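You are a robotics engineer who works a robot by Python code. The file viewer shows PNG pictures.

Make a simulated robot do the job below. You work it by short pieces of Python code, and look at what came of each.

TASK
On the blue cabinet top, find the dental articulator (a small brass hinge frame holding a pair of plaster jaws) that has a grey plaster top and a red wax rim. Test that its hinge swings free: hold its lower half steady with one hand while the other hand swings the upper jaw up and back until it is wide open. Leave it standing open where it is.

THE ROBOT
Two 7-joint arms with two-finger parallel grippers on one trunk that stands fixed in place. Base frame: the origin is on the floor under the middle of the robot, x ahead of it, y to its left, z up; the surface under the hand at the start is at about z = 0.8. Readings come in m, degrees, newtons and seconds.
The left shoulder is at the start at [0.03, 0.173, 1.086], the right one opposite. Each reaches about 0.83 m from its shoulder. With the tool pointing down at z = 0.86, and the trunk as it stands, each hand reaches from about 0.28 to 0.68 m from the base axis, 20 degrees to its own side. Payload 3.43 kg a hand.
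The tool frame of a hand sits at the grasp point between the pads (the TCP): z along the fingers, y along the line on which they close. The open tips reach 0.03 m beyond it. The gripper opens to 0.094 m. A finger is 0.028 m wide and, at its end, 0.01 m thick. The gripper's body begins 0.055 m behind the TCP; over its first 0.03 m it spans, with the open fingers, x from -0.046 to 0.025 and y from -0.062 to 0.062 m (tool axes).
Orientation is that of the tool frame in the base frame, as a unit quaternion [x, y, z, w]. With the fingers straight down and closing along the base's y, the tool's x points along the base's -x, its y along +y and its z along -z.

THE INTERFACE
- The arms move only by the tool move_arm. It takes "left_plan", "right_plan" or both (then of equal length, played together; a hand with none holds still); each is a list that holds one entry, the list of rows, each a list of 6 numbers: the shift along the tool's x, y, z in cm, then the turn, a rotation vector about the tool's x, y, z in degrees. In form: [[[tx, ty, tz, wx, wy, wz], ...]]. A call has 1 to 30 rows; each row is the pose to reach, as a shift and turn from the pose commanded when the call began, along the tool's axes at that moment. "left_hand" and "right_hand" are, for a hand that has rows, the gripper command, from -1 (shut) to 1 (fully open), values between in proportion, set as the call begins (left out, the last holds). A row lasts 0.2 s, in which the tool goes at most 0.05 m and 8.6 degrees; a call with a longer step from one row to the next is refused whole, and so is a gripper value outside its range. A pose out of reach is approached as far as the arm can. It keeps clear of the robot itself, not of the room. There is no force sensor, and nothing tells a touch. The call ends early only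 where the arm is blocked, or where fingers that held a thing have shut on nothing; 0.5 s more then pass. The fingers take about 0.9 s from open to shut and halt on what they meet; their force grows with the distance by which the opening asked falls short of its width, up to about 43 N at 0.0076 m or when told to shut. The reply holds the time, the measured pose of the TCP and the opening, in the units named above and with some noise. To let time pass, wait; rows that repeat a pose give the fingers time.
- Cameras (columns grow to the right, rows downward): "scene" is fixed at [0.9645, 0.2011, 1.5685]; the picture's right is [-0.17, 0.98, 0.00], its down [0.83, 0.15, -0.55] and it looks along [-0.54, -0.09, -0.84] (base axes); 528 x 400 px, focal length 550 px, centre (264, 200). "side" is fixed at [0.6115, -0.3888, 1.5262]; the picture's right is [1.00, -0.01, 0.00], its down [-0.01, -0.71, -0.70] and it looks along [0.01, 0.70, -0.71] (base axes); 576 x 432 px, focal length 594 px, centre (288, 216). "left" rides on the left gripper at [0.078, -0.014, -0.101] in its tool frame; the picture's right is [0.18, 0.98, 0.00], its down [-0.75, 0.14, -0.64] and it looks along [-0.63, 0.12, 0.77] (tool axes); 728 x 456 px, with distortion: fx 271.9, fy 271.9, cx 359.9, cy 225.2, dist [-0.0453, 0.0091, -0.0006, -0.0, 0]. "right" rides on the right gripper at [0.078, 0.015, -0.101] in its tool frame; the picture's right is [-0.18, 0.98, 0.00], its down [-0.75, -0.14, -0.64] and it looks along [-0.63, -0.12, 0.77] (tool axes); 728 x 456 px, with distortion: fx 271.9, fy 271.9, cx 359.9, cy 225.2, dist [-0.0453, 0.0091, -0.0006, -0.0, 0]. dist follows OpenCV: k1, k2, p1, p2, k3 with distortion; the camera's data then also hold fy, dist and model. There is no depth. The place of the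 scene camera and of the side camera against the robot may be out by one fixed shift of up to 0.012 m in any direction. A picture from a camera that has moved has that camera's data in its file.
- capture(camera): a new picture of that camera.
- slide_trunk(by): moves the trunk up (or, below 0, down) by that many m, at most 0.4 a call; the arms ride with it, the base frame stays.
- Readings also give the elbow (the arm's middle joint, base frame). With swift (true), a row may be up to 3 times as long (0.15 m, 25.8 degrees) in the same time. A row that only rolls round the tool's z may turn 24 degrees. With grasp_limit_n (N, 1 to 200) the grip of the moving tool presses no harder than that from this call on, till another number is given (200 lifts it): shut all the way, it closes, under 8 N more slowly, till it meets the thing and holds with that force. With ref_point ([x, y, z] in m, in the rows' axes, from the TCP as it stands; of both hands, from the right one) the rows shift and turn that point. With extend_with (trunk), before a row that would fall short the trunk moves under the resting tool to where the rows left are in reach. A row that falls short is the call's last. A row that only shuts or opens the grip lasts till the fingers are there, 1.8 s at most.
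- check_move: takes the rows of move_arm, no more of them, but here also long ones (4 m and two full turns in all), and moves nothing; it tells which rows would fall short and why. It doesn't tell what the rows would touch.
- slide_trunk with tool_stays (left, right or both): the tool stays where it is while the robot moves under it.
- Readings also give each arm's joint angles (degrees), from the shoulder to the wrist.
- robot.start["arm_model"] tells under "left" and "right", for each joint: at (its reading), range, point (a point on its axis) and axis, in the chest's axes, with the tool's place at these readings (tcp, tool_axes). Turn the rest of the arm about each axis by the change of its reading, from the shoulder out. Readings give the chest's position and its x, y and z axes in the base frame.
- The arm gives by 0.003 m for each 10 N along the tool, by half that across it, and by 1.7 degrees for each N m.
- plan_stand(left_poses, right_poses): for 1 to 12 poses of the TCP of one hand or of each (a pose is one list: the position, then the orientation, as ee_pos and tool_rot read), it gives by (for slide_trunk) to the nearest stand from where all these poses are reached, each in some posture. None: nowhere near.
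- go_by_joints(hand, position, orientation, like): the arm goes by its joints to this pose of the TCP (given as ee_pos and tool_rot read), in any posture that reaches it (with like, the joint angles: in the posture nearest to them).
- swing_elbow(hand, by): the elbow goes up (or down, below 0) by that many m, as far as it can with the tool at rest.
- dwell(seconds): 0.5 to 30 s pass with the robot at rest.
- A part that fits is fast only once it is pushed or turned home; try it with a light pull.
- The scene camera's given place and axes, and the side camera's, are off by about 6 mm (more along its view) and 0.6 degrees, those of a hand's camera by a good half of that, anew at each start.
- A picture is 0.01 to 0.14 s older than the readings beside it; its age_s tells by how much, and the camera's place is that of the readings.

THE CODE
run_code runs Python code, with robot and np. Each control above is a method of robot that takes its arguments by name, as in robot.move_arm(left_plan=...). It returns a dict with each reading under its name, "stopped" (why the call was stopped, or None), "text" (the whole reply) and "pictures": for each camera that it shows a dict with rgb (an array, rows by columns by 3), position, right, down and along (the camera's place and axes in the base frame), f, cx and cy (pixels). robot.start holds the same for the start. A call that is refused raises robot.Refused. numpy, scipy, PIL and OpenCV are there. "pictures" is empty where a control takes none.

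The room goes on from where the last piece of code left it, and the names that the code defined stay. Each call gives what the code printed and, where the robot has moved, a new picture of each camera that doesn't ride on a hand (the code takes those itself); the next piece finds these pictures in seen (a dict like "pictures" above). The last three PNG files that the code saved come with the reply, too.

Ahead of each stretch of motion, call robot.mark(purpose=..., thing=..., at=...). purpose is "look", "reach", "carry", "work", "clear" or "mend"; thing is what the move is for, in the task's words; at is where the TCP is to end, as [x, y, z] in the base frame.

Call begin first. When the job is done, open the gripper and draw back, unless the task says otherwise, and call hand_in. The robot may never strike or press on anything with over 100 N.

Request:
begin()

```text
The code runs in /workdir/runs/start0.
t: 0.0
left_ee_pos: [0.4387, 0.308, 1.1181]
left_tool_rot: [0.0, 1.0, 0.0, 0.0]
left_opening: 0.0941
left_joint angles: [5.6, 14.2, -0.8, 89.1, -20.4, 75.3, -1.4]
left_elbow: [0.1439, 0.2881, 1.3668]
right_ee_pos: [0.4762, -0.0997, 1.088]
right_tool_rot: [-0.001, 1.0, 0.0, 0.0]
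right_opening: 0.094
right_joint angles: [-17.5, 28.2, -0.1, 87.4, -20.1, 71.7, 25.0]
right_elbow: [0.203, -0.2123, 1.354]
trunk travel left (down, up): [-0.203, 0.207]
chest position: [-0.0005, -0.0008, 1.0856]
chest axes: [[1.0, 0.0004, 0.0], [-0.0004, 1.0, 0.0], [0.0, 0.0, 1.0]]
at 0 s; pictures: scene, side
```

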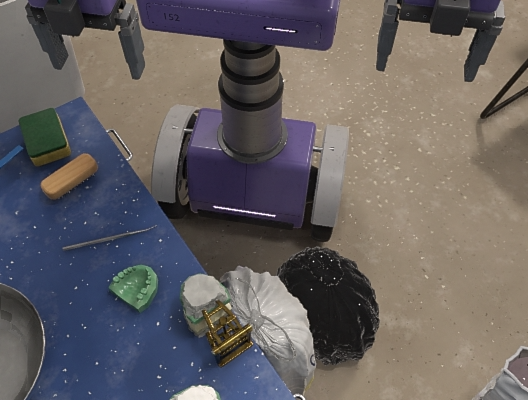

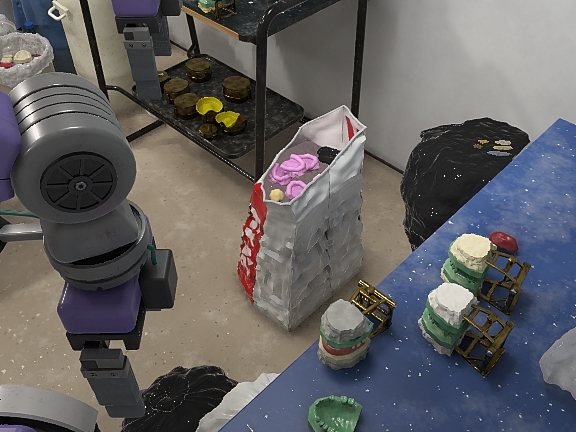

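```python
from PIL import Image
import cv2
print(robot.start.keys())
print(robot.start['arm_model'])
P={}
for c in ['scene','side','left','right']:
    r=robot.capture(camera=c)
    P[c]=r['pictures'][c]
    print(c,{k:v for k,v in P[c].items() if k!='rgb'})
def crop(pic,x0,y0,x1,y1,s,name):
    im=Image.fromarray(pic['rgb'][y0:y1,x0:x1]).resize(((x1-x0)*s,(y1-y0)*s),Image.BICUBIC)
    im.save(name)
crop(P['side'],300,260,420,390,7,'a.png')
crop(P['scene'],160,255,280,385,7,'b.png')
Image.fromarray(np.vstack([P['left']['rgb'],P['right']['rgb']])).save('c.png')
```

```text
dict_keys(['stopped', 'text', 't', 'left_ee_pos', 'left_tool_rot', 'left_opening', 'left_joint angles', 'left_elbow', 'right_ee_pos', 'right_tool_rot', 'right_opening', 'right_joint angles', 'right_elbow', 'trunk travel left (down, up)', 'chest position', 'chest axes', 'pictures', 'arm_model'])
{'left': {'at': [5.59, 14.22, -0.82, 89.11, -20.42, 75.29, -1.36], 'range': [[-129.0, 129.0], [-84.0, 118.0], [-147.0, 147.0], [2.0, 147.0], [-164.0, 164.0], [-115.0, 115.0], [-172.0, 172.0]], 'point': [[0.03, 0.1192, -0.1485], [0.03, 0.1734, 0.0], [0.0536, 0.2078, 0.0873], [0.143, 0.2885, 0.2814], [0.2432, 0.3033, 0.2894], [0.4389, 0.3081, 0.2381], [0.4389, 0.3081, 0.1681]], 'axis': [[0.0, 0.3429, 0.9394], [-0.0975, 0.9349, -0.3413], [-0.2444, -0.3549, -0.9024], [-0.1113, 0.9347, -0.3375], [-0.967, -0.0235, 0.2539], [-0.0243, 0.9997, -0.0001], [0.0, 0.0001, 1.0]], 'slides': [False, False, False, False, False, False, False], 'tcp': [0.4389, 0.3081, 0.033], 'tool_axes': [[-1.0, -0.0005, 0.0], [-0.0005, 1.0, -0.0001], [0.0, -0.0001, -1.0]]}, 'right': {'at': [-17.53, 28.25, -0.12, 87.4, -20.09, 71.69, 25.0], 'range': [[-129.0, 129.0], [-84.0, 118.0], [-147.0, 147.0], [2.0, 147.0], [-164.0, 164.0], [-115.0, 115.0],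 [-172.0, 172.0]], 'point': [[0.03, -0.1192, -0.1485], [0.03, -0.1734, 0.0], [0.0737, -0.1897, 0.0848], [0.2053, -0.2131, 0.27], [0.3019, -0.1815, 0.2717], [0.476, -0.1002, 0.2081], [0.476, -0.1002, 0.1381]], 'axis': [[0.0, 0.3429, -0.9394], [-0.3013, 0.8957, 0.327], [0.4513, -0.1681, 0.8764], [-0.2995, 0.8966, 0.3262], [0.8602, 0.4016, -0.3141], [-0.423, 0.9061, 0.0001], [0.0, 0.0001, -1.0]], 'slides': [False, False, False, False, False, False, False], 'tcp': [0.476, -0.1002, 0.0031], 'tool_axes': [[-1.0, -0.0005, 0.0], [-0.0005, 1.0, 0.0001], [0.0, 0.0001, -1.0]]}}
scene {'position': array([0.9645, 0.2011, 1.5685]), 'right': array([-0.1732,  0.9849,  0.    ]), 'down': array([ 0.8251,  0.1451, -0.546 ]), 'along': array([-0.5378, -0.0946, -0.8378]), 'f': 549.5, 'cx': 264.0, 'cy': 200.0, 'age_s': 0.136}
side {'position': array([ 0.6115, -0.3888,  1.5262]), 'right': array([ 1.    , -0.0091,  0.    ]), 'down': array([-0.0065, -0.7092, -0.705 ]), 'along': array([ 0.0064,  0.7049, -0.7092]), 'f': 593.5, 'cx': 288.0, 'cy': 216.0, 'age_s': 0.115}
left {'position': array([0.3607, 0.2952, 1.2198]), 'right': array([-0.1858,  0.9826, -0.    ]), 'down': array([0.7525, 0.1423, 0.643 ]), 'along': array([ 0.6319,  0.1194, -0.7659]), 'f': 271.9, 'cx': 359.9, 'cy': 225.2, 'fy': 271.9, 'dist': array([-0.0453,  0.0091, -0.0006, -0.    ,  0.    ]), 'model': 'radial', 'age_s': 0.126}
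right {'position': array([ 0.3989, -0.0859,  1.1885]), 'right': array([1.838e-01, 9.830e-01, 1.000e-04]), 'down': array([ 0.7541, -0.141 ,  0.6415]), 'along': array([ 0.6305, -0.1178, -0.7671]), 'f': 271.9, 'cx': 359.9, 'cy': 225.2, 'fy': 271.9, 'dist': array([-0.0453,  0.0091, -0.0006, -0.    ,  0.    ]), 'model': 'radial', 'age_s': 0.134}
at 0 s; pictures: a.png, b.png, c.png
```

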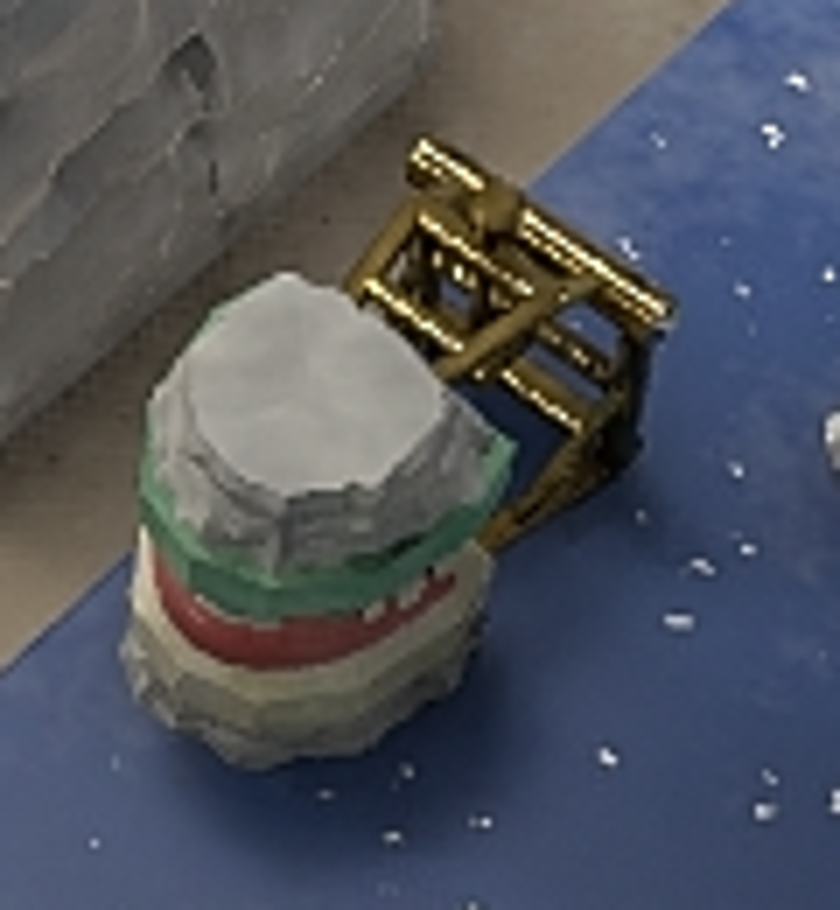

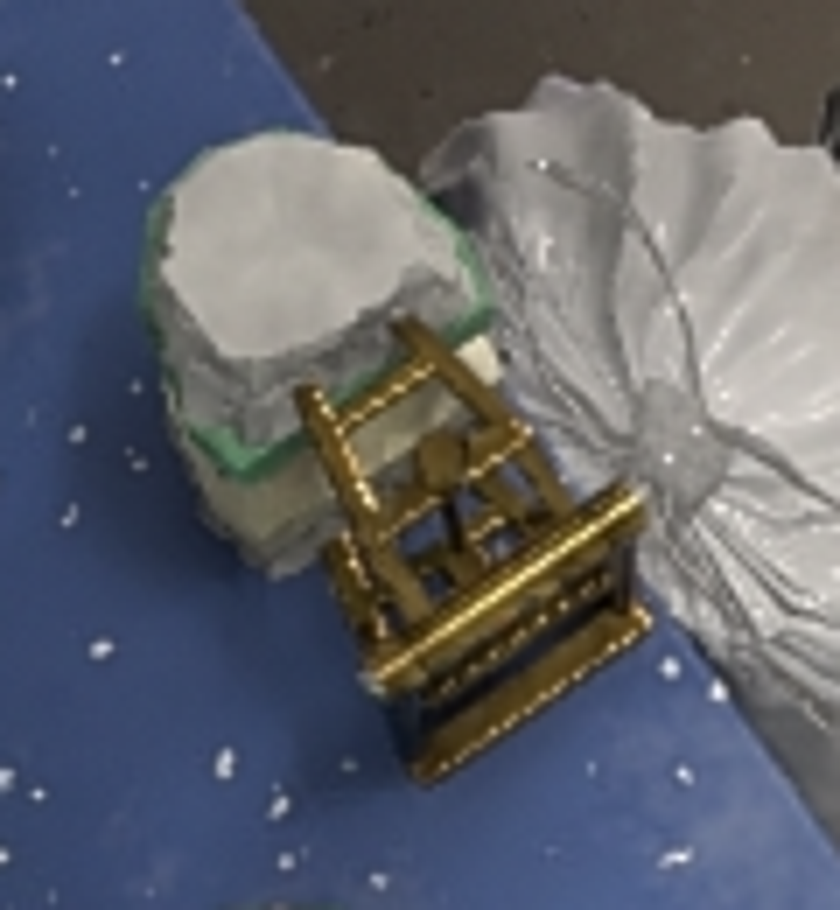

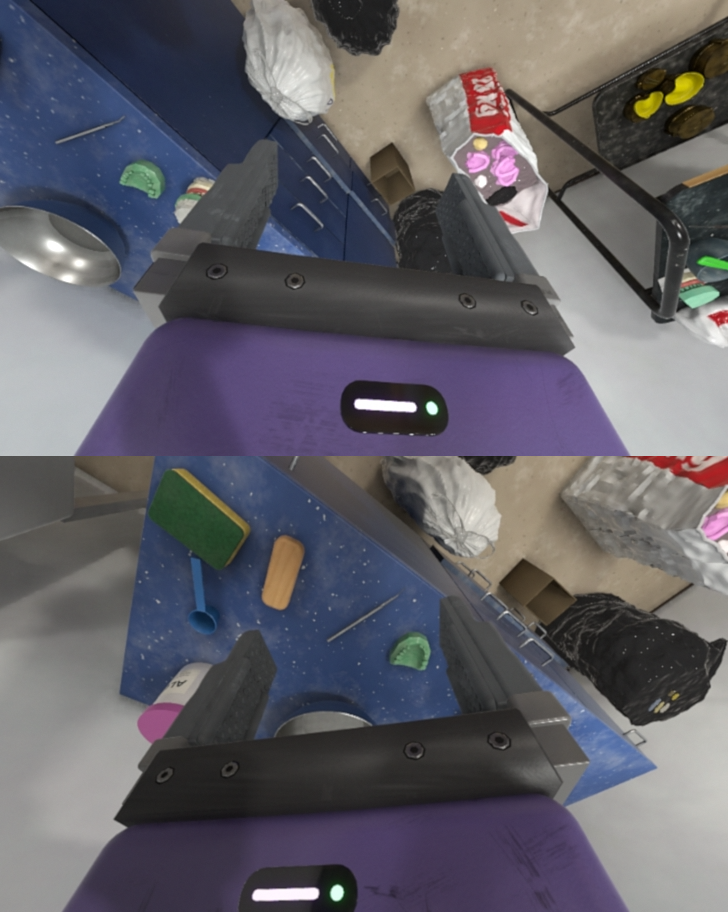

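```python
def ray(pic,u,v):
    if 'dist' in pic:
        K=np.array([[pic['f'],0,pic['cx']],[0,pic['fy'],pic['cy']],[0,0,1]])
        p=cv2.undistortPoints(np.array([[[u,v]]],float),K,np.array(pic['dist']))[0,0]
    else:
        p=[(u-pic['cx'])/pic['f'],(v-pic['cy'])/pic['f']]
    d=p[0]*np.array(pic['right'])+p[1]*np.array(pic['down'])+np.array(pic['along'])
    return np.array(pic['position']),d/np.linalg.norm(d)
def tri(*obs):
    A=np.zeros((3,3));b=np.zeros(3);R=[]
    for pic,u,v in obs:
        o,d=ray(pic,u,v);M=np.eye(3)-np.outer(d,d);A+=M;b+=M@o;R.append((M,o))
    p=np.linalg.solve(A,b)
    return p.round(4),[round(float(np.linalg.norm(M@(p-o))),4) for M,o in R]
def onz(pic,u,v,z):
    o,d=ray(pic,u,v);return (o+d*(z-o[2])/d[2]).round(4)
def proj(pic,p):
    p=np.atleast_2d(p)-pic['position']
    c=np.stack([p@pic['right'],p@pic['down'],p@pic['along']],1)
    if 'dist' in pic:
        K=np.array([[pic['f'],0,pic['cx']],[0,pic['fy'],pic['cy']],[0,0,1]])
        return cv2.projectPoints(c,np.zeros(3),np.zeros(3),K,np.array(pic['dist']))[0][:,0]
    return np.stack([c[:,0]/c[:,2]*pic['f']+pic['cx'],c[:,1]/c[:,2]*pic['f']+pic['cy']],1)
S=lambda X,Y:(P['side'],300+X/7,260+Y/7)
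C=lambda X,Y:(P['scene'],160+X/7,255+Y/7)
print('hinge +y',tri(S(418,155),C(640,503)))
print('hinge -y',tri(S(670,315),C(375,678)))
print('top centre',tri(S(315,385),C(290,245)))
print('green rear corner -y',tri(S(513,445),C(238,470)))
print('foot -y',tri(S(637,462),C(422,780)))
for z in (0.78,0.8,0.82):
    print(z,'edge side',onz(P['side'],222,431,z),onz(P['side'],561,119,z),'scene',onz(P['scene'],83,98,z),onz(P['scene'],291,399,z))
print('tool tip',tri((P['scene'],157,227.5),(P['right'],398,595-456),(P['left'],124,117)))
print('tool end',tri((P['scene'],63,249),(P['right'],328,640-456),(P['left'],56,142)))
crop(P['side'],288,216,576,432,4,'a.png')
crop(P['scene'],0,200,330,400,4,'b.png')
crop(P['left'],100,120,260,260,6,'c.png')
```

```text
hinge +y (array([0.7158, 0.1387, 0.8634]), [0.0027, 0.0027])
hinge -y (array([0.7595, 0.0964, 0.8671]), [0.0039, 0.0039])
top centre (array([0.6869, 0.0653, 0.8884]), [0.0035, 0.0035])
green rear corner -y (array([0.7256, 0.0632, 0.8712]), [0.003, 0.003])
foot -y (array([0.7607, 0.1016, 0.8097]), [0.004, 0.004])
0.78 edge side [ 0.5286 -0.0415  0.78  ] [1.1987 0.6371 0.78  ] scene [ 0.2858 -0.2764  0.78  ] [0.776  0.2059 0.78  ]
0.8 edge side [ 0.5308 -0.0508  0.8   ] [1.183  0.6096 0.8   ] scene [ 0.303  -0.2643  0.8   ] [0.7808 0.2058 0.8   ]
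0.82 edge side [ 0.533  -0.0601  0.82  ] [1.1673 0.5821 0.82  ] scene [ 0.3202 -0.2521  0.82  ] [0.7856 0.2057 0.82  ]
tool tip (array([ 0.5606, -0.0501,  0.7984]), [0.008, 0.0108, 0.0073])
tool end (array([ 0.6215, -0.1784,  0.8001]), [0.0047, 0.0027, 0.0069])
at 0 s; pictures: a.png, b.png, c.png
```

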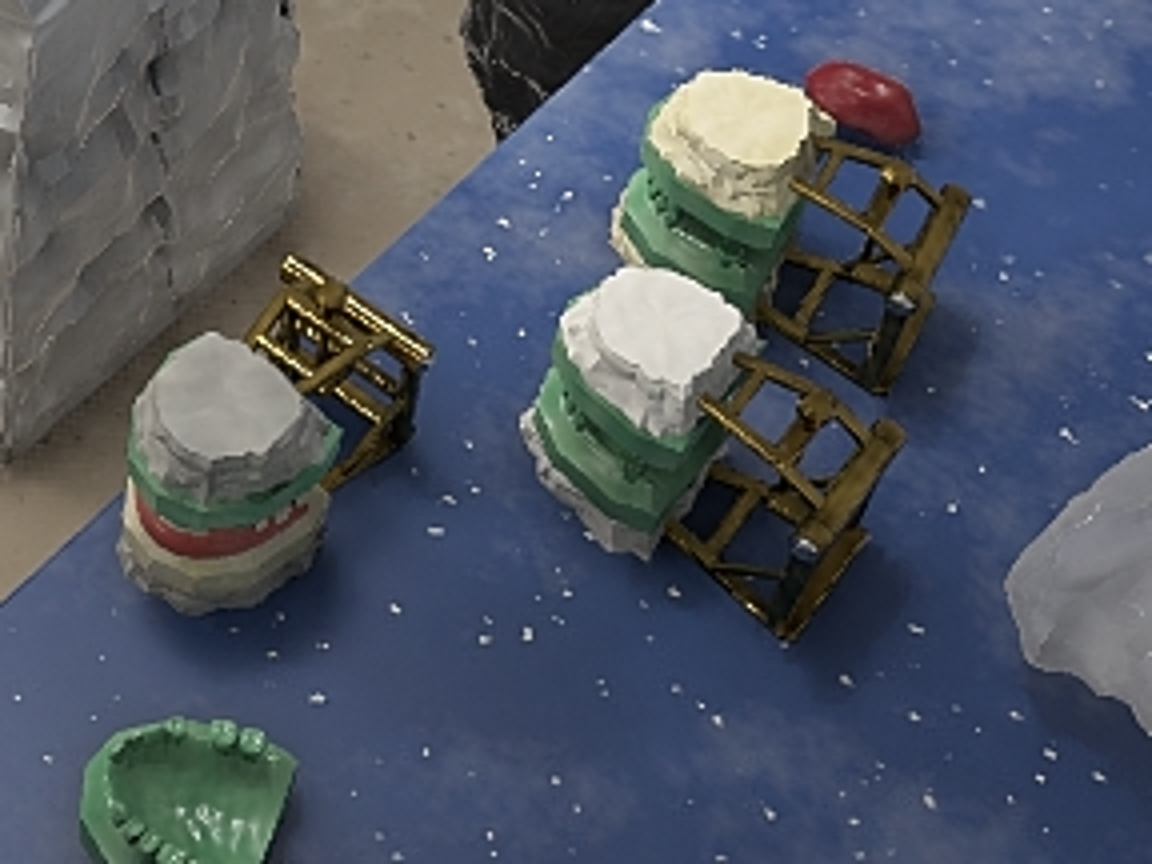

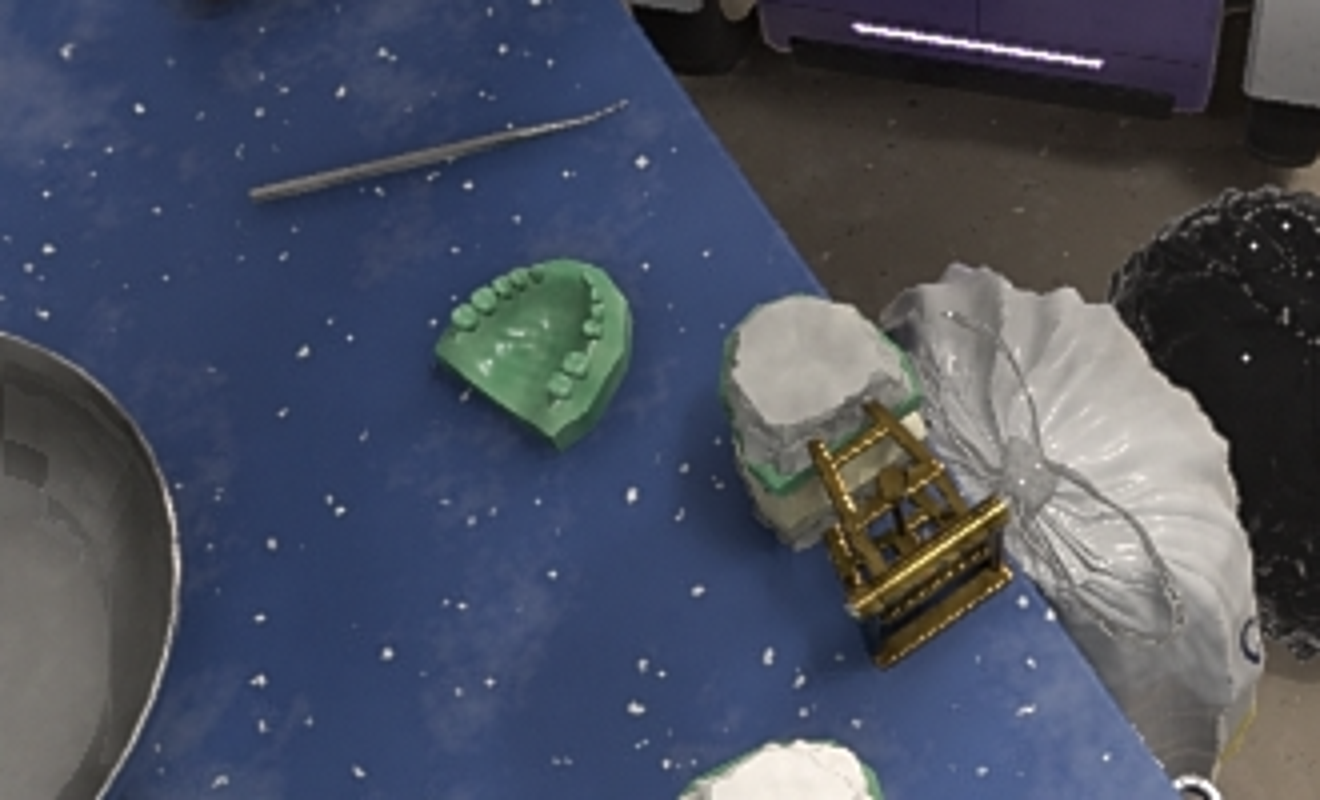

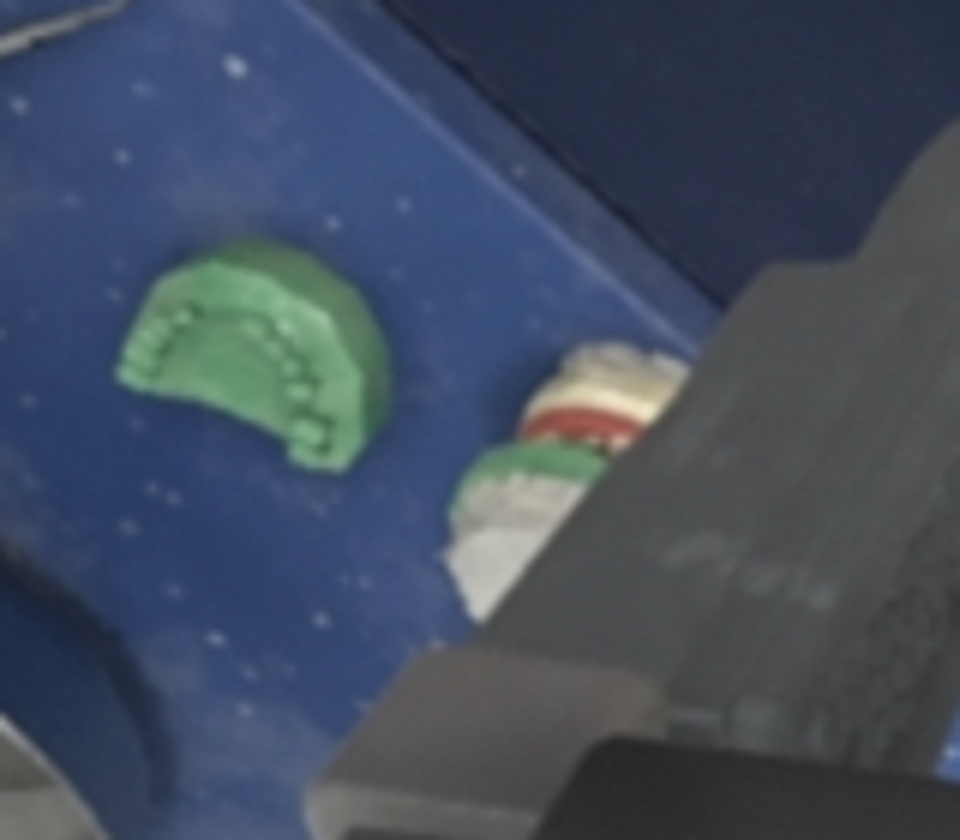

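```python
def avg(c,n=6):
    ims=[];
    for i in range(n):
        p=robot.capture(camera=c)['pictures'][c]; ims.append(p)
    q=dict(ims[-1]); q['rgb']=np.mean([i['rgb'].astype(float) for i in ims],0).round().astype(np.uint8)
    for k in ('position','right','down','along'): q[k]=np.mean([i[k] for i in ims],0)
    return q
P0={c:avg(c) for c in ['scene','side','left','right']}
def ortho(pic,z,x0=0.45,x1=0.9,y0=-0.22,y1=0.23,res=0.0007):
    xs=np.arange(x0,x1,res);ys=np.arange(y1,y0,-res)
    X,Y=np.meshgrid(xs,ys)
    uv=proj(pic,np.stack([X.ravel(),Y.ravel(),np.full(X.size,z)],1)).reshape(*X.shape,2).astype(np.float32)-0.5
    return cv2.remap(pic['rgb'],uv[...,0],uv[...,1],cv2.INTER_CUBIC)
O={c:ortho(P0[c],0.8) for c in P0}
Image.fromarray(np.vstack([np.hstack([O['scene'],O['side']]),np.hstack([O['left'],O['right']])])).save('a.png')
im=np.hstack([P0['scene']['rgb'][0:100,20:160],P0['scene']['rgb'][0:100,370:510]])
Image.fromarray(im).resize((280*5,500),Image.BICUBIC).save('b.png')
im=np.hstack([P0['side']['rgb'][0:220,100:190],P0['side']['rgb'][212:432,0:190]])
Image.fromarray(im).resize((280*5,1100),Image.BICUBIC).save('c.png')
```

```text
at 0 s; pictures: a.png, b.png, c.png
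```

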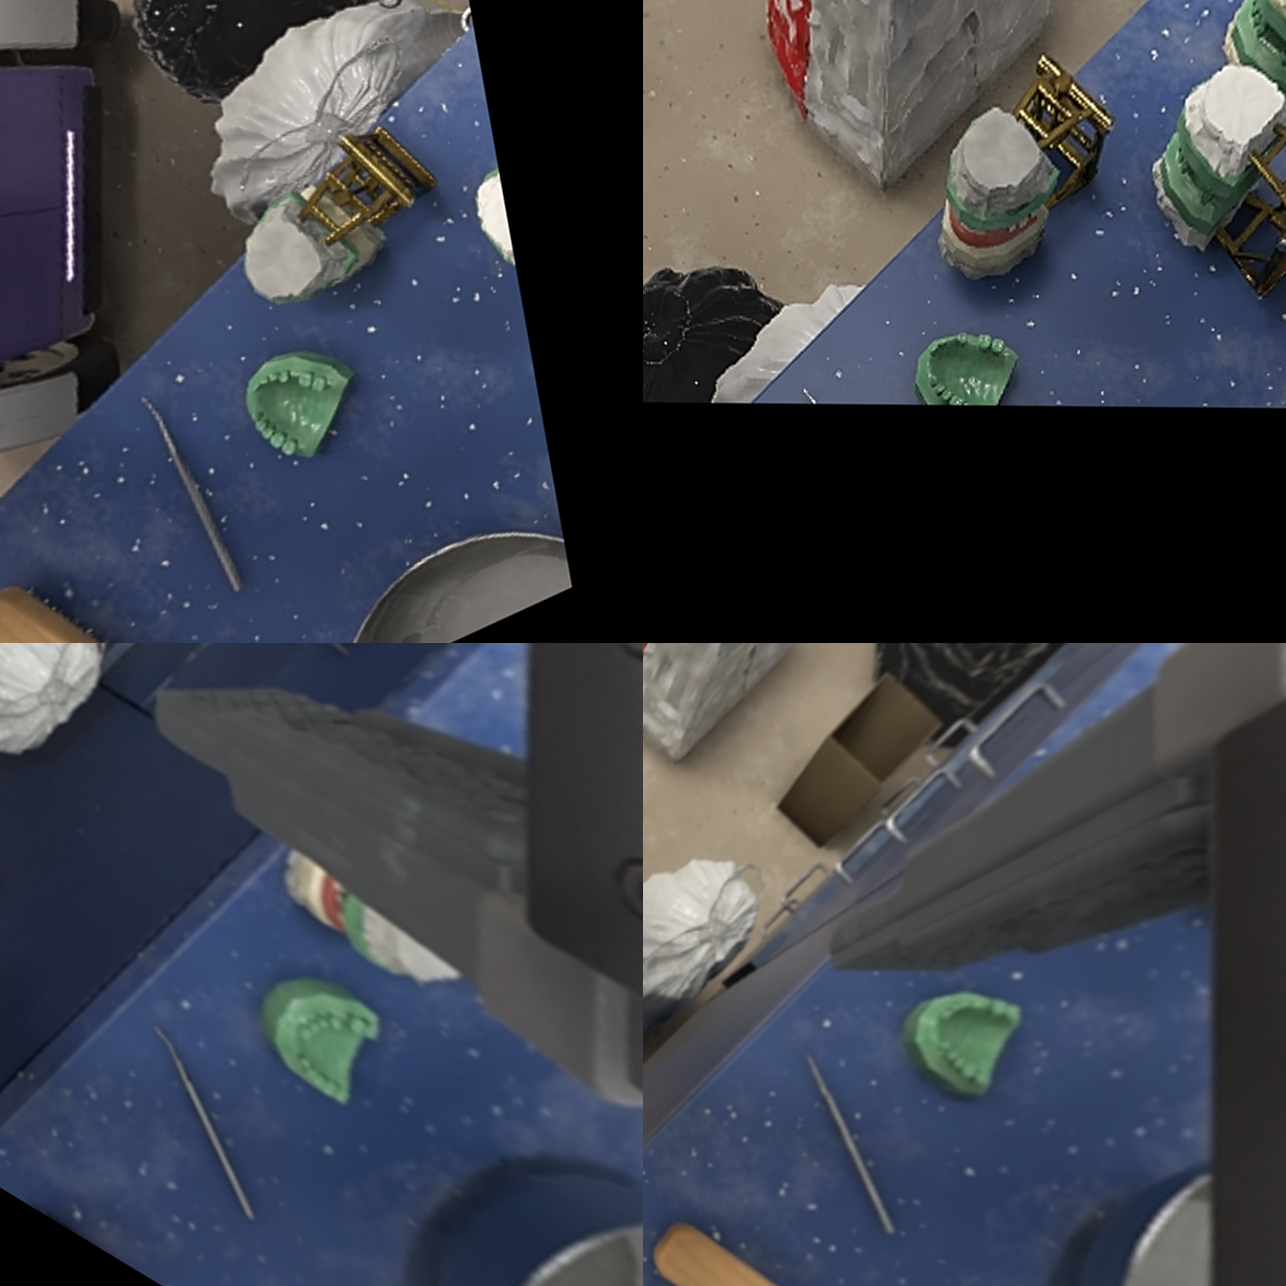

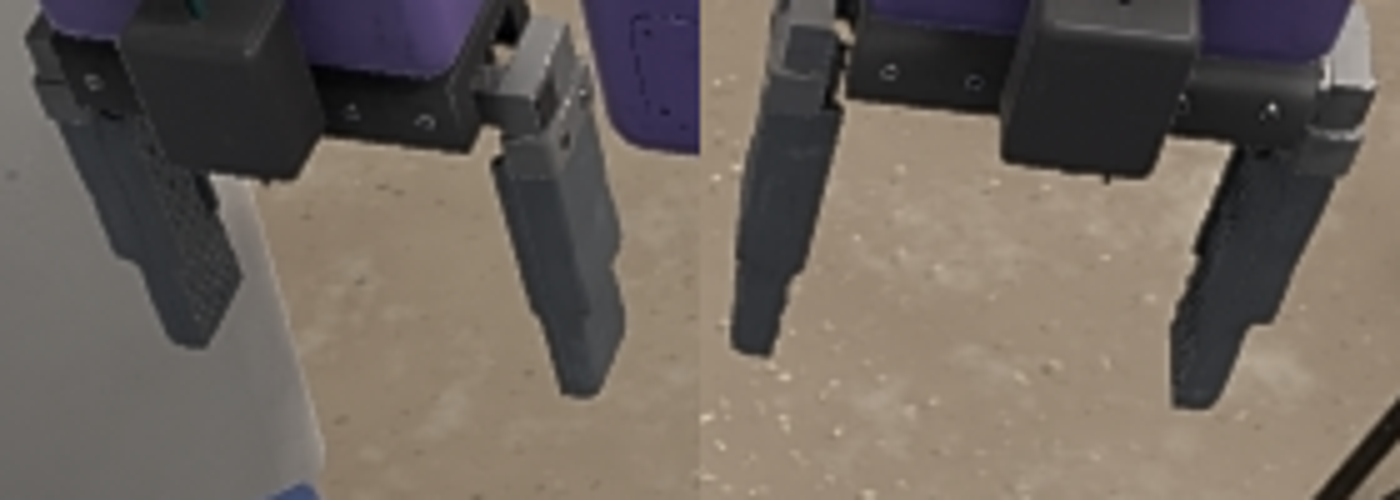

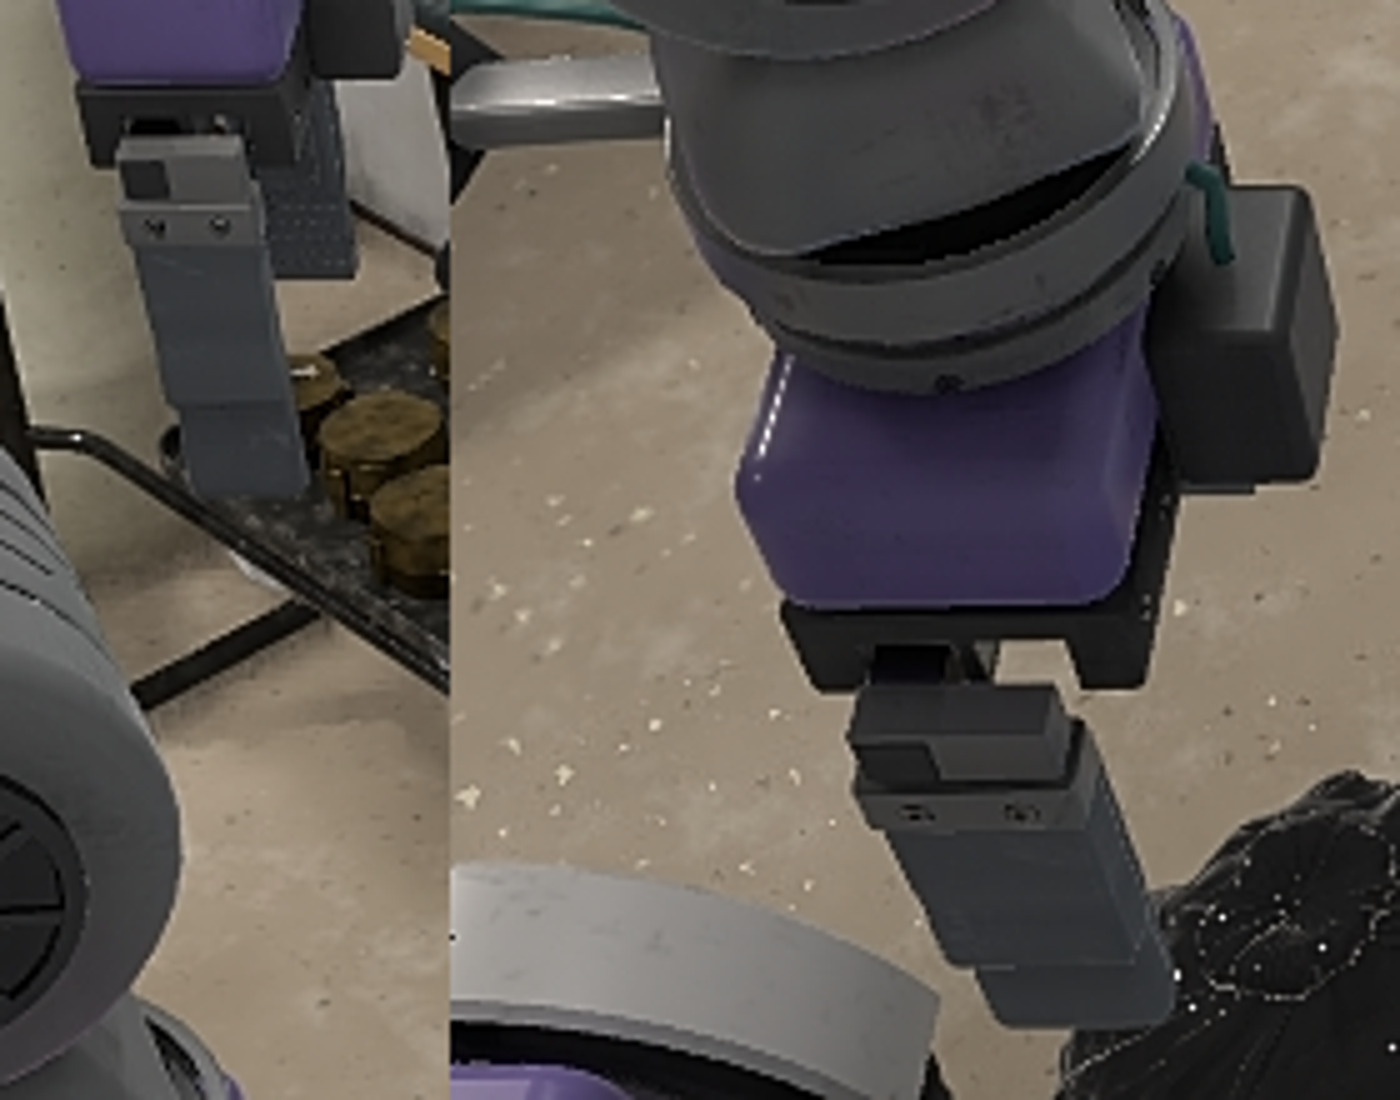

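```python
from scipy.spatial.transform import Rotation as Rot
from scipy.optimize import least_squares
from scipy import ndimage as ndi
def specks(pic,th=25):
    im=pic['rgb'].astype(float); med=cv2.medianBlur(pic['rgb'],9).astype(float)
    blue=(med[...,2]-med[...,0]>35)&(med[...,2]>med[...,1]+15)&(med[...,2]>75)
    blue=ndi.binary_erosion(blue,iterations=3)
    d=(im-med)[...,:2].mean(2)
    ds=ndi.gaussian_filter(d,0.8)
    pk=(ds==ndi.maximum_filter(ds,5))&(ds>th)&blue
    out=[]
    for v,u in zip(*np.nonzero(pk)):
        w=np.clip(d[v-2:v+3,u-2:u+3],0,None)
        if w.shape!=(5,5): continue
        g=np.arange(-2,3)
        out.append((u+0.5+(w.sum(0)@g)/w.sum(),v+0.5+(w.sum(1)@g)/w.sum(),ds[v,u]))
    return np.array(out)
SP={c:specks(P0[c],th) for c,th in [('scene',14),('side',14),('left',7),('right',7)]}
def adj(pic,x):
    q=dict(pic);R=Rot.from_rotvec(x[3:6]).as_matrix()
    q['position']=pic['position']+x[:3]
    for k in ('right','down','along'): q[k]=R@pic[k]
    return q
cams=['scene','side','left','right']
off={'scene':np.zeros(2),'side':np.array([-15,-6])*0.0007,'right':np.array([-3,2])*0.0007,'left':np.array([-13,-17])*0.0007}
st=robot.start
Lp=np.array(st['left_ee_pos']);Rp=np.array(st['right_ee_pos'])
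known=[('scene',(136,79.6),Rp+[0.0135,0.0515,-0.0295]),('scene',(57.4,69.6),Rp+[0.0135,-0.0515,-0.0295]),
('scene',(380.4,71),Lp+[0.0135,-0.0515,-0.0295]),('scene',(468.8,81.6),Lp+[0.0135,0.0515,-0.0295]),
('side',(150,99.4),Lp+[0,-0.0555,-0.0295]),('side',(125,417.6),Rp+[0,-0.0555,-0.0295])]
x=np.zeros(25);x[24]=0.8
for it in range(3):
    Q={c:adj(P0[c],x[6*i:6*i+6]) for i,c in enumerate(cams)}
    W={c:np.array([onz(Q[c],u,v,x[24])[:2] for u,v,_ in SP[c]])+(off[c] if it==0 else 0) for c in cams}
    M=[]
    for c in cams[1:]:
        D=np.linalg.norm(W['scene'][:,None]-W[c][None],axis=2)
        for i in range(len(D)):
            j=D[i].argmin()
            if D[i,j]<(0.004 if it==0 else 0.0025) and D[:,j].argmin()==i: M.append((c,i,j))
    def res(x):
        Q={c:adj(P0[c],x[6*i:6*i+6]) for i,c in enumerate(cams)};r=[]
        for c,i,j in M:
            o,d=ray(Q['scene'],*SP['scene'][i,:2]);p=o+d*(x[24]-o[2])/d[2]
            e=(proj(Q[c],p)[0]-SP[c][j,:2])/0.4
            r+=list(e/np.sqrt(np.sqrt(1+e@e/4)))
        for c,uv,p in known: r+=list((proj(Q[c],p)[0]-uv)/1.0)
        for i,c in enumerate(cams):
            s=(0.008,0.6) if i<2 else (0.003,0.35)
            r+=list(x[6*i:6*i+3]/s[0])+list(np.degrees(x[6*i+3:6*i+6])/s[1])
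        return np.array(r)
    s=least_squares(res,x,x_scale=0.01);x=s.x
    print(it,{c:sum(m[0]==c for m in M) for c in cams[1:]},np.median(np.abs(s.fun[:2*len(M)]))*0.4,x[24])
print(np.c_[x[:24].reshape(4,6)[:,:3]*1000,np.degrees(x[:24].reshape(4,6)[:,3:])].round(2))
print(s.fun[2*len(M):2*len(M)+12].round(1))
print('sd z',np.sqrt(np.linalg.inv(s.jac.T@s.jac)[24,24]))
X0=x.copy();M0=M
Q={c:adj(P0[c],x[6*i:6*i+6]) for i,c in enumerate(cams)}
S=lambda X,Y:(Q['side'],300+X/7,260+Y/7)
C=lambda X,Y:(Q['scene'],160+X/7,255+Y/7)
print('hinge +y',tri(S(418,155),C(640,503)))
print('hinge -y',tri(S(670,315),C(375,678)))
print('top centre',tri(S(315,385),C(290,245)))
print('green rear corner -y',tri(S(513,445),C(238,470)))
print('foot -y',tri(S(637,462),C(422,780)))
print('knob',tri(S(497,205),C(440,458)))
z=x[24]
print('edge side',onz(Q['side'],222,431,z),onz(Q['side'],561,119,z),'scene',onz(Q['scene'],83,98,z),onz(Q['scene'],291,399,z))
crop(P0['side'],310,270,410,380,11,'a.png')
crop(P0['scene'],170,265,270,375,11,'b.png')
crop(P0['side'],410,225,540,385,8,'c.png')
```

```text
0 {'side': 23, 'left': 6, 'right': 63} 0.1107421261326203 0.800493058553226
1 {'side': 23, 'left': 32, 'right': 63} 0.11105804967700741 0.8004595014679654
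2 {'side': 23, 'left': 46, 'right': 63} 0.11727050179689887 0.8003425834022915
[[-3.43  0.24 -3.59  0.13 -0.38  0.02]
 [-2.87  8.95 -8.45 -0.24  0.31 -0.14]
 [ 0.54 -3.55  2.15 -0.24  0.1  -0.05]
 [ 2.98  4.66 -0.81  0.   -0.03  0.28]]
[-1.1 -0.1  0.7 -0.2  0.8  0.2 -1.1  0.3 -0.6  0.   0.6 -0.6]
sd z 0.0015410546413202654
hinge +y (array([0.7127, 0.1414, 0.8536]), [0.0003, 0.0003])
hinge -y (array([0.7565, 0.0991, 0.8573]), [0.0007, 0.0007])
top centre (array([0.6839, 0.0678, 0.8798]), [0.0004, 0.0004])
green rear corner -y (array([0.7226, 0.0657, 0.862 ]), [0.0003, 0.0003])
foot -y (array([0.7578, 0.1044, 0.7991]), [0.0005, 0.0005])
knob (array([0.7216, 0.1058, 0.8836]), [0.0001, 0.0001])
edge side [ 0.5259 -0.0492  0.8003] [1.166  0.5921 0.8003] scene [ 0.3127 -0.257   0.8003] [0.7836 0.2076 0.8003]
at 0 s; pictures: a.png, b.png, c.png
```

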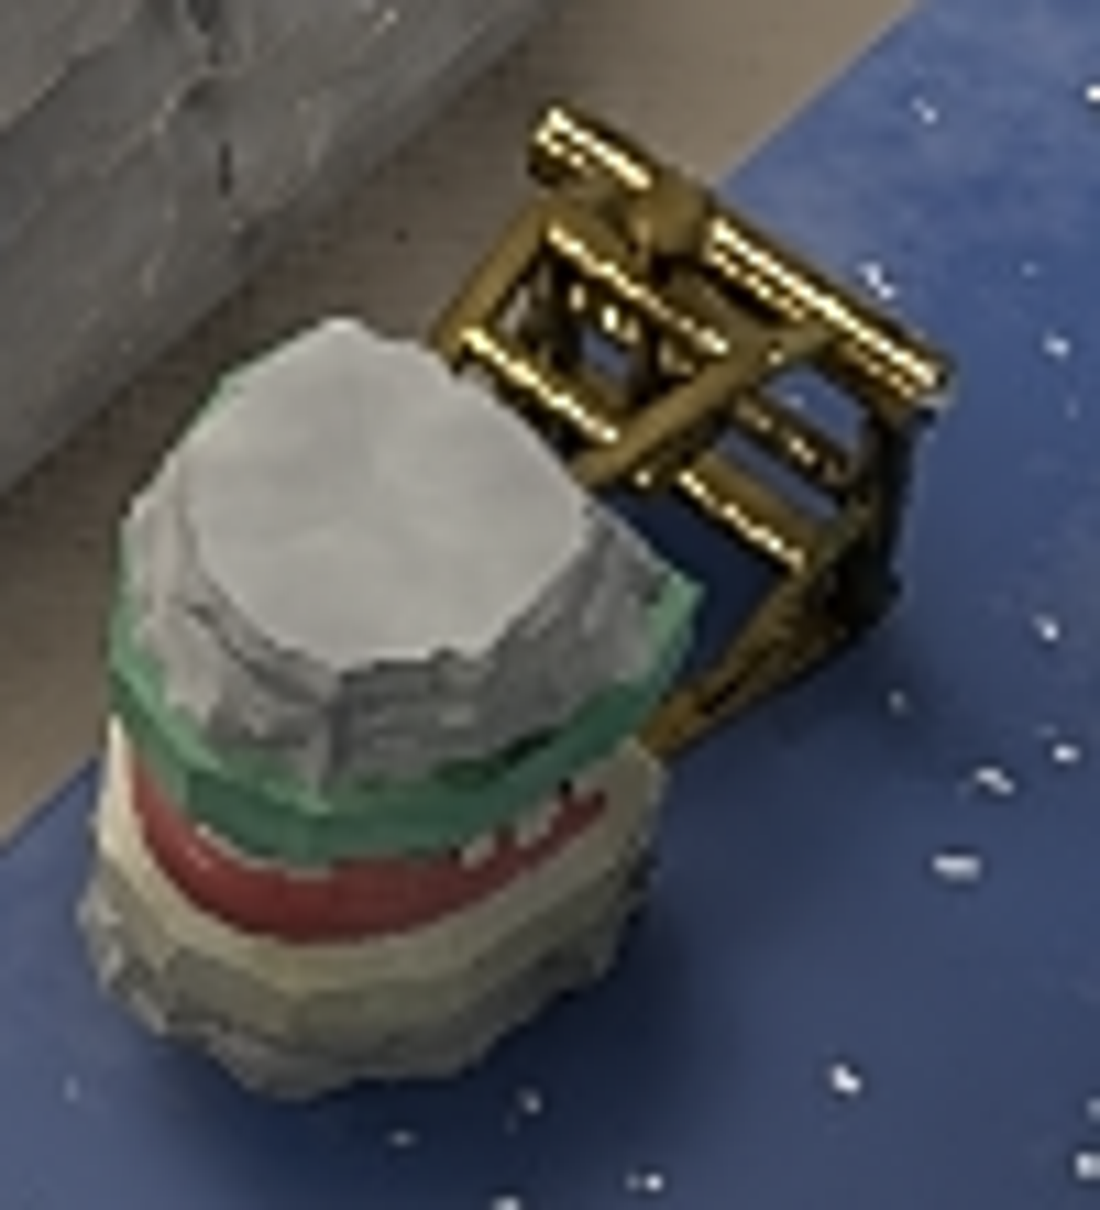

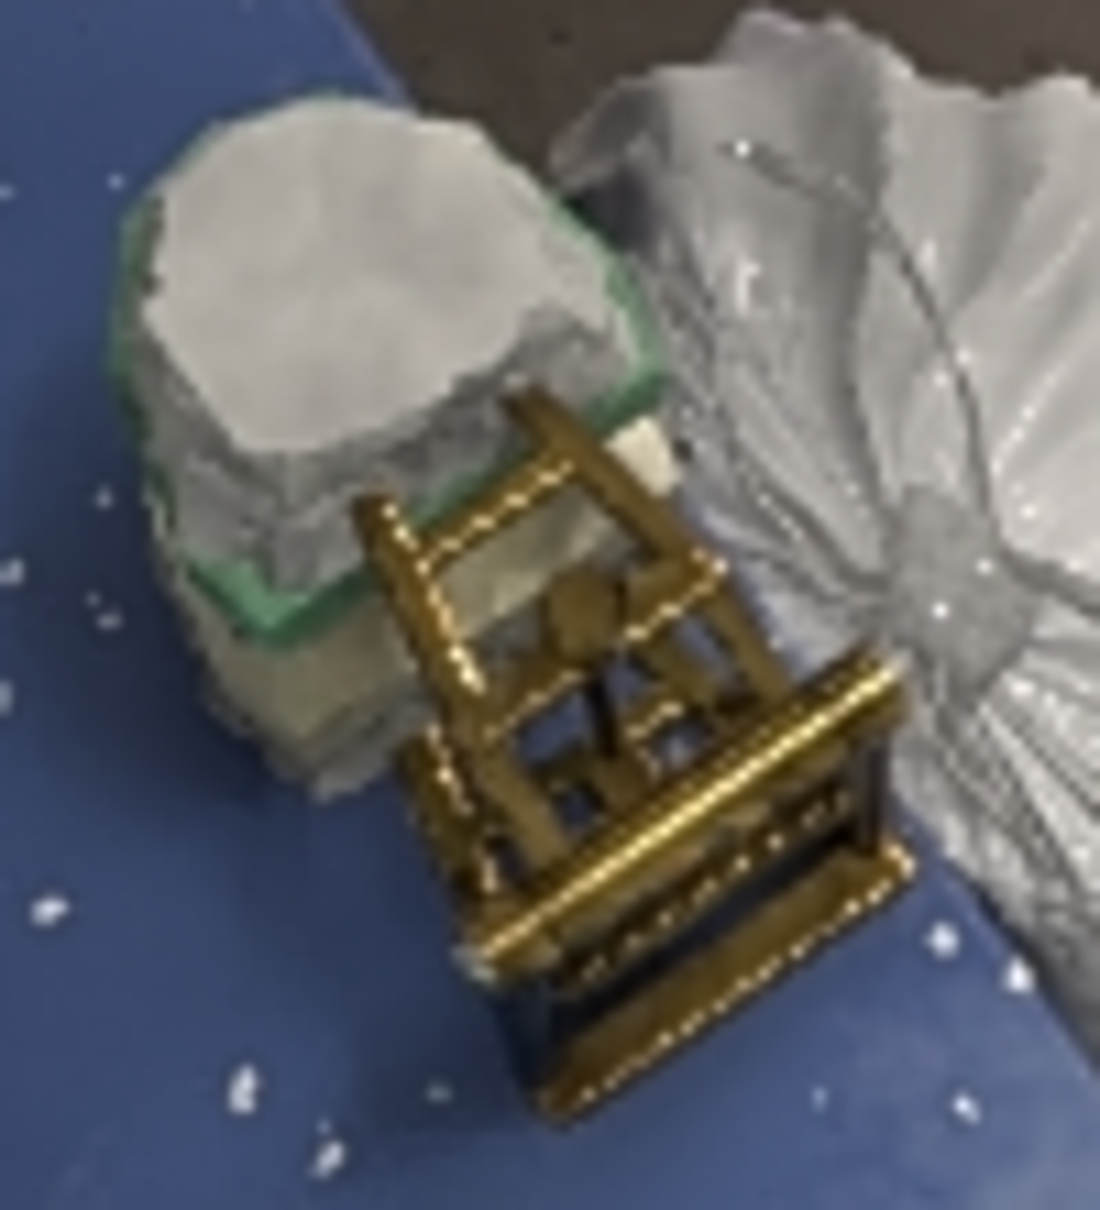

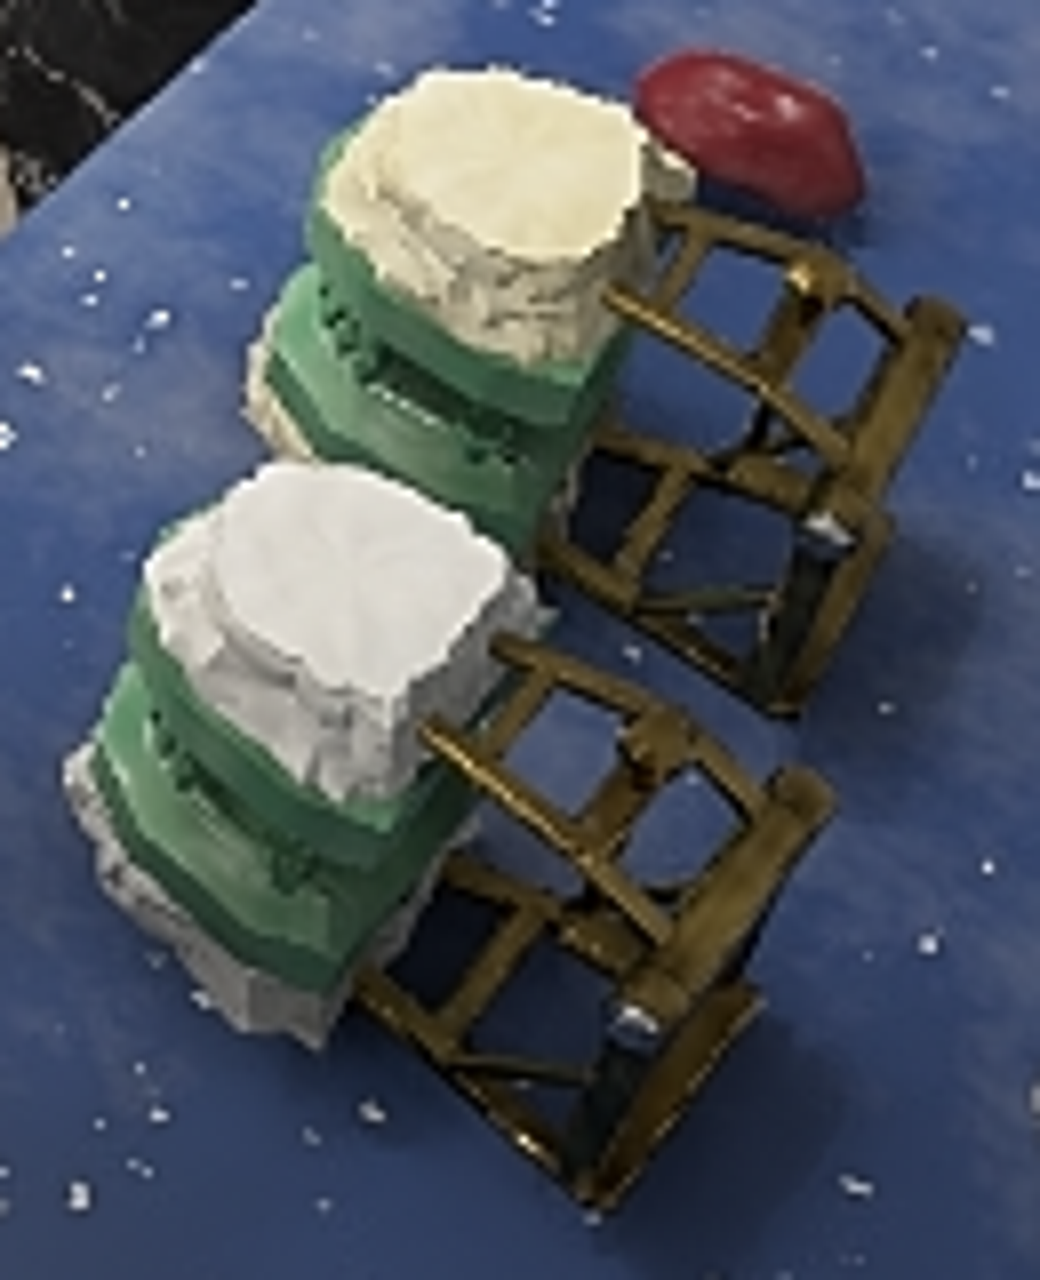

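```python
S=lambda X,Y:(Q['side'],310+X/11,270+Y/11)
C=lambda X,Y:(Q['scene'],170+X/11,265+Y/11)
for nm,p,q in [('scene hinge',onz(*C(480,950),0.858),onz(*C(890,672),0.858)),('scene foot',onz(*C(560,1130),0.80),onz(*C(915,880),0.80)),('side hinge',onz(*S(552,122),0.858),onz(*S(935,372),0.858))]:
    d=q-p;print(nm,p,q,np.degrees(np.arctan2(d[1],d[0])),np.linalg.norm(d))
H=np.array([0.7346,0.1203,0.8555]);yaw=np.radians(47.5)
def frame():
    global A,L,Z
    A=-np.array([np.cos(yaw),np.sin(yaw),0]);L=np.array([-np.sin(yaw),np.cos(yaw),0]);Z=np.array([0,0,1.])
frame()
def loc(p): 
    p=np.array(p);return np.array([(p-H)@A,(p-H)@L,p[2]]).round(4)
def wld(a,l,z): return np.array([H[0],H[1],0])+a*A+l*L+z*Z
for nm,s_,c_ in [('hinge+',(540,135),(895,680)),('hinge-',(940,395),(480,962)),('green corner-',(697,590),(268,622)),('knob',(668,208),(583,608)),
 ('rail- at bar1',(618,452),(412,560)),('rail+ at bar1',(455,330),(580,450)),('rail- at bar2',(745,348),(478,722)),('rail+ at bar2',(535,215),(705,560)),('rail- hinge',(825,330),(560,885)),
 ('cream corner -',(660,765),(290,690)),('top rear',(590,510),(265,450)),('top left',(340,318),(475,130))]:
    p,e=tri(S(*s_),C(*c_));print(nm,loc(p),e)
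print('green top outline scene',[loc(onz(*C(*c),0.862)).tolist() for c in [(268,622),(665,375),(635,280),(535,190),(330,92),(215,125),(122,225),(108,350)]])
print('green top outline side',[loc(onz(*S(*c),0.862)).tolist() for c in [(697,590),(600,720),(460,785),(320,810),(190,760),(115,630),(220,378)]])
print('rails',[loc(onz(*C(*c),0.872)).tolist() for c in [(370,500),(515,395)]])
print('base outline side',[loc(onz(*S(*c),0.801)).tolist() for c in [(650,900),(610,975),(470,1070),(290,1100),(200,1045),(100,985),(80,915)]])
print('base outline scene',[loc(onz(*C(*c),0.801)).tolist() for c in [(320,800),(210,720)]])
print('edge',loc([0.5259,-0.0492,0.8]),loc([0.7836,0.2076,0.8]))
Cc=lambda X,Y:(Q['scene'],X/4,200+Y/4)
Sc=lambda X,Y:(Q['side'],288+X/4,216+Y/4)
print('cast tooth',loc(tri(Cc(561,385),Sc(252,738))[0]),tri(Cc(561,385),Sc(252,738)))
print('cast outline',[loc(onz(*Cc(*c),0.812)).tolist() for c in [(557,435),(620,345),(628,305),(595,265),(545,262),(470,295),(437,348)]])
print('tool tip',loc(onz(*Cc(627,102),0.803)))
```

```text
scene hinge [0.7555 0.0994 0.858 ] [0.7136 0.1408 0.858 ] 135.3439081118141 0.05890305594788776
scene foot [0.7591 0.106  0.8   ] [0.72   0.1441 0.8   ] 135.74213180424468 0.054593223022642676
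side hinge [0.7126 0.14   0.858 ] [0.7562 0.1001 0.858 ] -42.46280482350924 0.05910135362240022
hinge+ [-4.00e-04  3.08e-02  8.53e-01] [0.0006, 0.0006]
hinge- [ 8.000e-04 -3.050e-02  8.551e-01] [0.0005, 0.0005]
green corner- [ 0.0486 -0.0277  0.8622] [0.0002, 0.0002]
knob [1.95e-02 2.00e-04 8.84e-01] [0.0, 0.0]
rail- at bar1 [ 0.0423 -0.0105  0.8679] [0.0004, 0.0004]
rail+ at bar1 [0.0414 0.0142 0.8687] [0.0003, 0.0003]
rail- at bar2 [ 0.0207 -0.0147  0.8696] [0.0007, 0.0007]
rail+ at bar2 [0.0207 0.0179 0.8685] [0.0, 0.0]
rail- hinge [ 0.0028 -0.0162  0.8562] [0.0011, 0.0011]
cream corner - [ 0.0517 -0.0274  0.8286] [0.0012, 0.0012]
top rear [ 0.0596 -0.0183  0.8813] [0.0, 0.0]
top left [0.0692 0.0174 0.9004] [0.0043, 0.0043]
green top outline scene [[0.0487, -0.0275, 0.862], [0.0454, 0.0292, 0.862], [0.0579, 0.0336, 0.862], [0.0755, 0.0306, 0.862], [0.1025, 0.0177, 0.862], [0.1076, 0.0036, 0.862], [0.1031, -0.0133, 0.862], [0.0901, -0.0237, 0.862]]
green top outline side [[0.0484, -0.0279, 0.862], [0.0707, -0.0301, 0.862], [0.0888, -0.0233, 0.862], [0.1023, -0.0132, 0.862], [0.1071, 0.0024, 0.862], [0.099, 0.0205, 0.862], [0.0621, 0.0343, 0.862]]
rails [[0.0503, -0.0104, 0.872], [0.0508, 0.0111, 0.872]]
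base outline side [[0.0523, -0.0307, 0.801], [0.0642, -0.0334, 0.801], [0.0864, -0.0284, 0.801], [0.1043, -0.0145, 0.801], [0.1058, -0.0015, 0.801], [0.1076, 0.0132, 0.801], [0.1016, 0.0214, 0.801]]
base outline scene [[0.0473, -0.028, 0.801], [0.0649, -0.0335, 0.801]]
edge [0.266  0.0394 0.8   ] [-0.0975  0.0229  0.8   ]
cast tooth [ 0.1393 -0.0639  0.8294] (array([ 0.6876, -0.0256,  0.8294]), [0.0002, 0.0002])
cast outline [[0.1318, -0.0739, 0.812], [0.1481, -0.0375, 0.812], [0.1601, -0.0267, 0.812], [0.1818, -0.0279, 0.812], [0.1944, -0.0423, 0.812], [0.1996, -0.0715, 0.812], [0.1881, -0.0918, 0.812]]
tool tip [0.2407 0.0206 0.803 ]
at 0 s; pictures: none, as the robot has not moved
```

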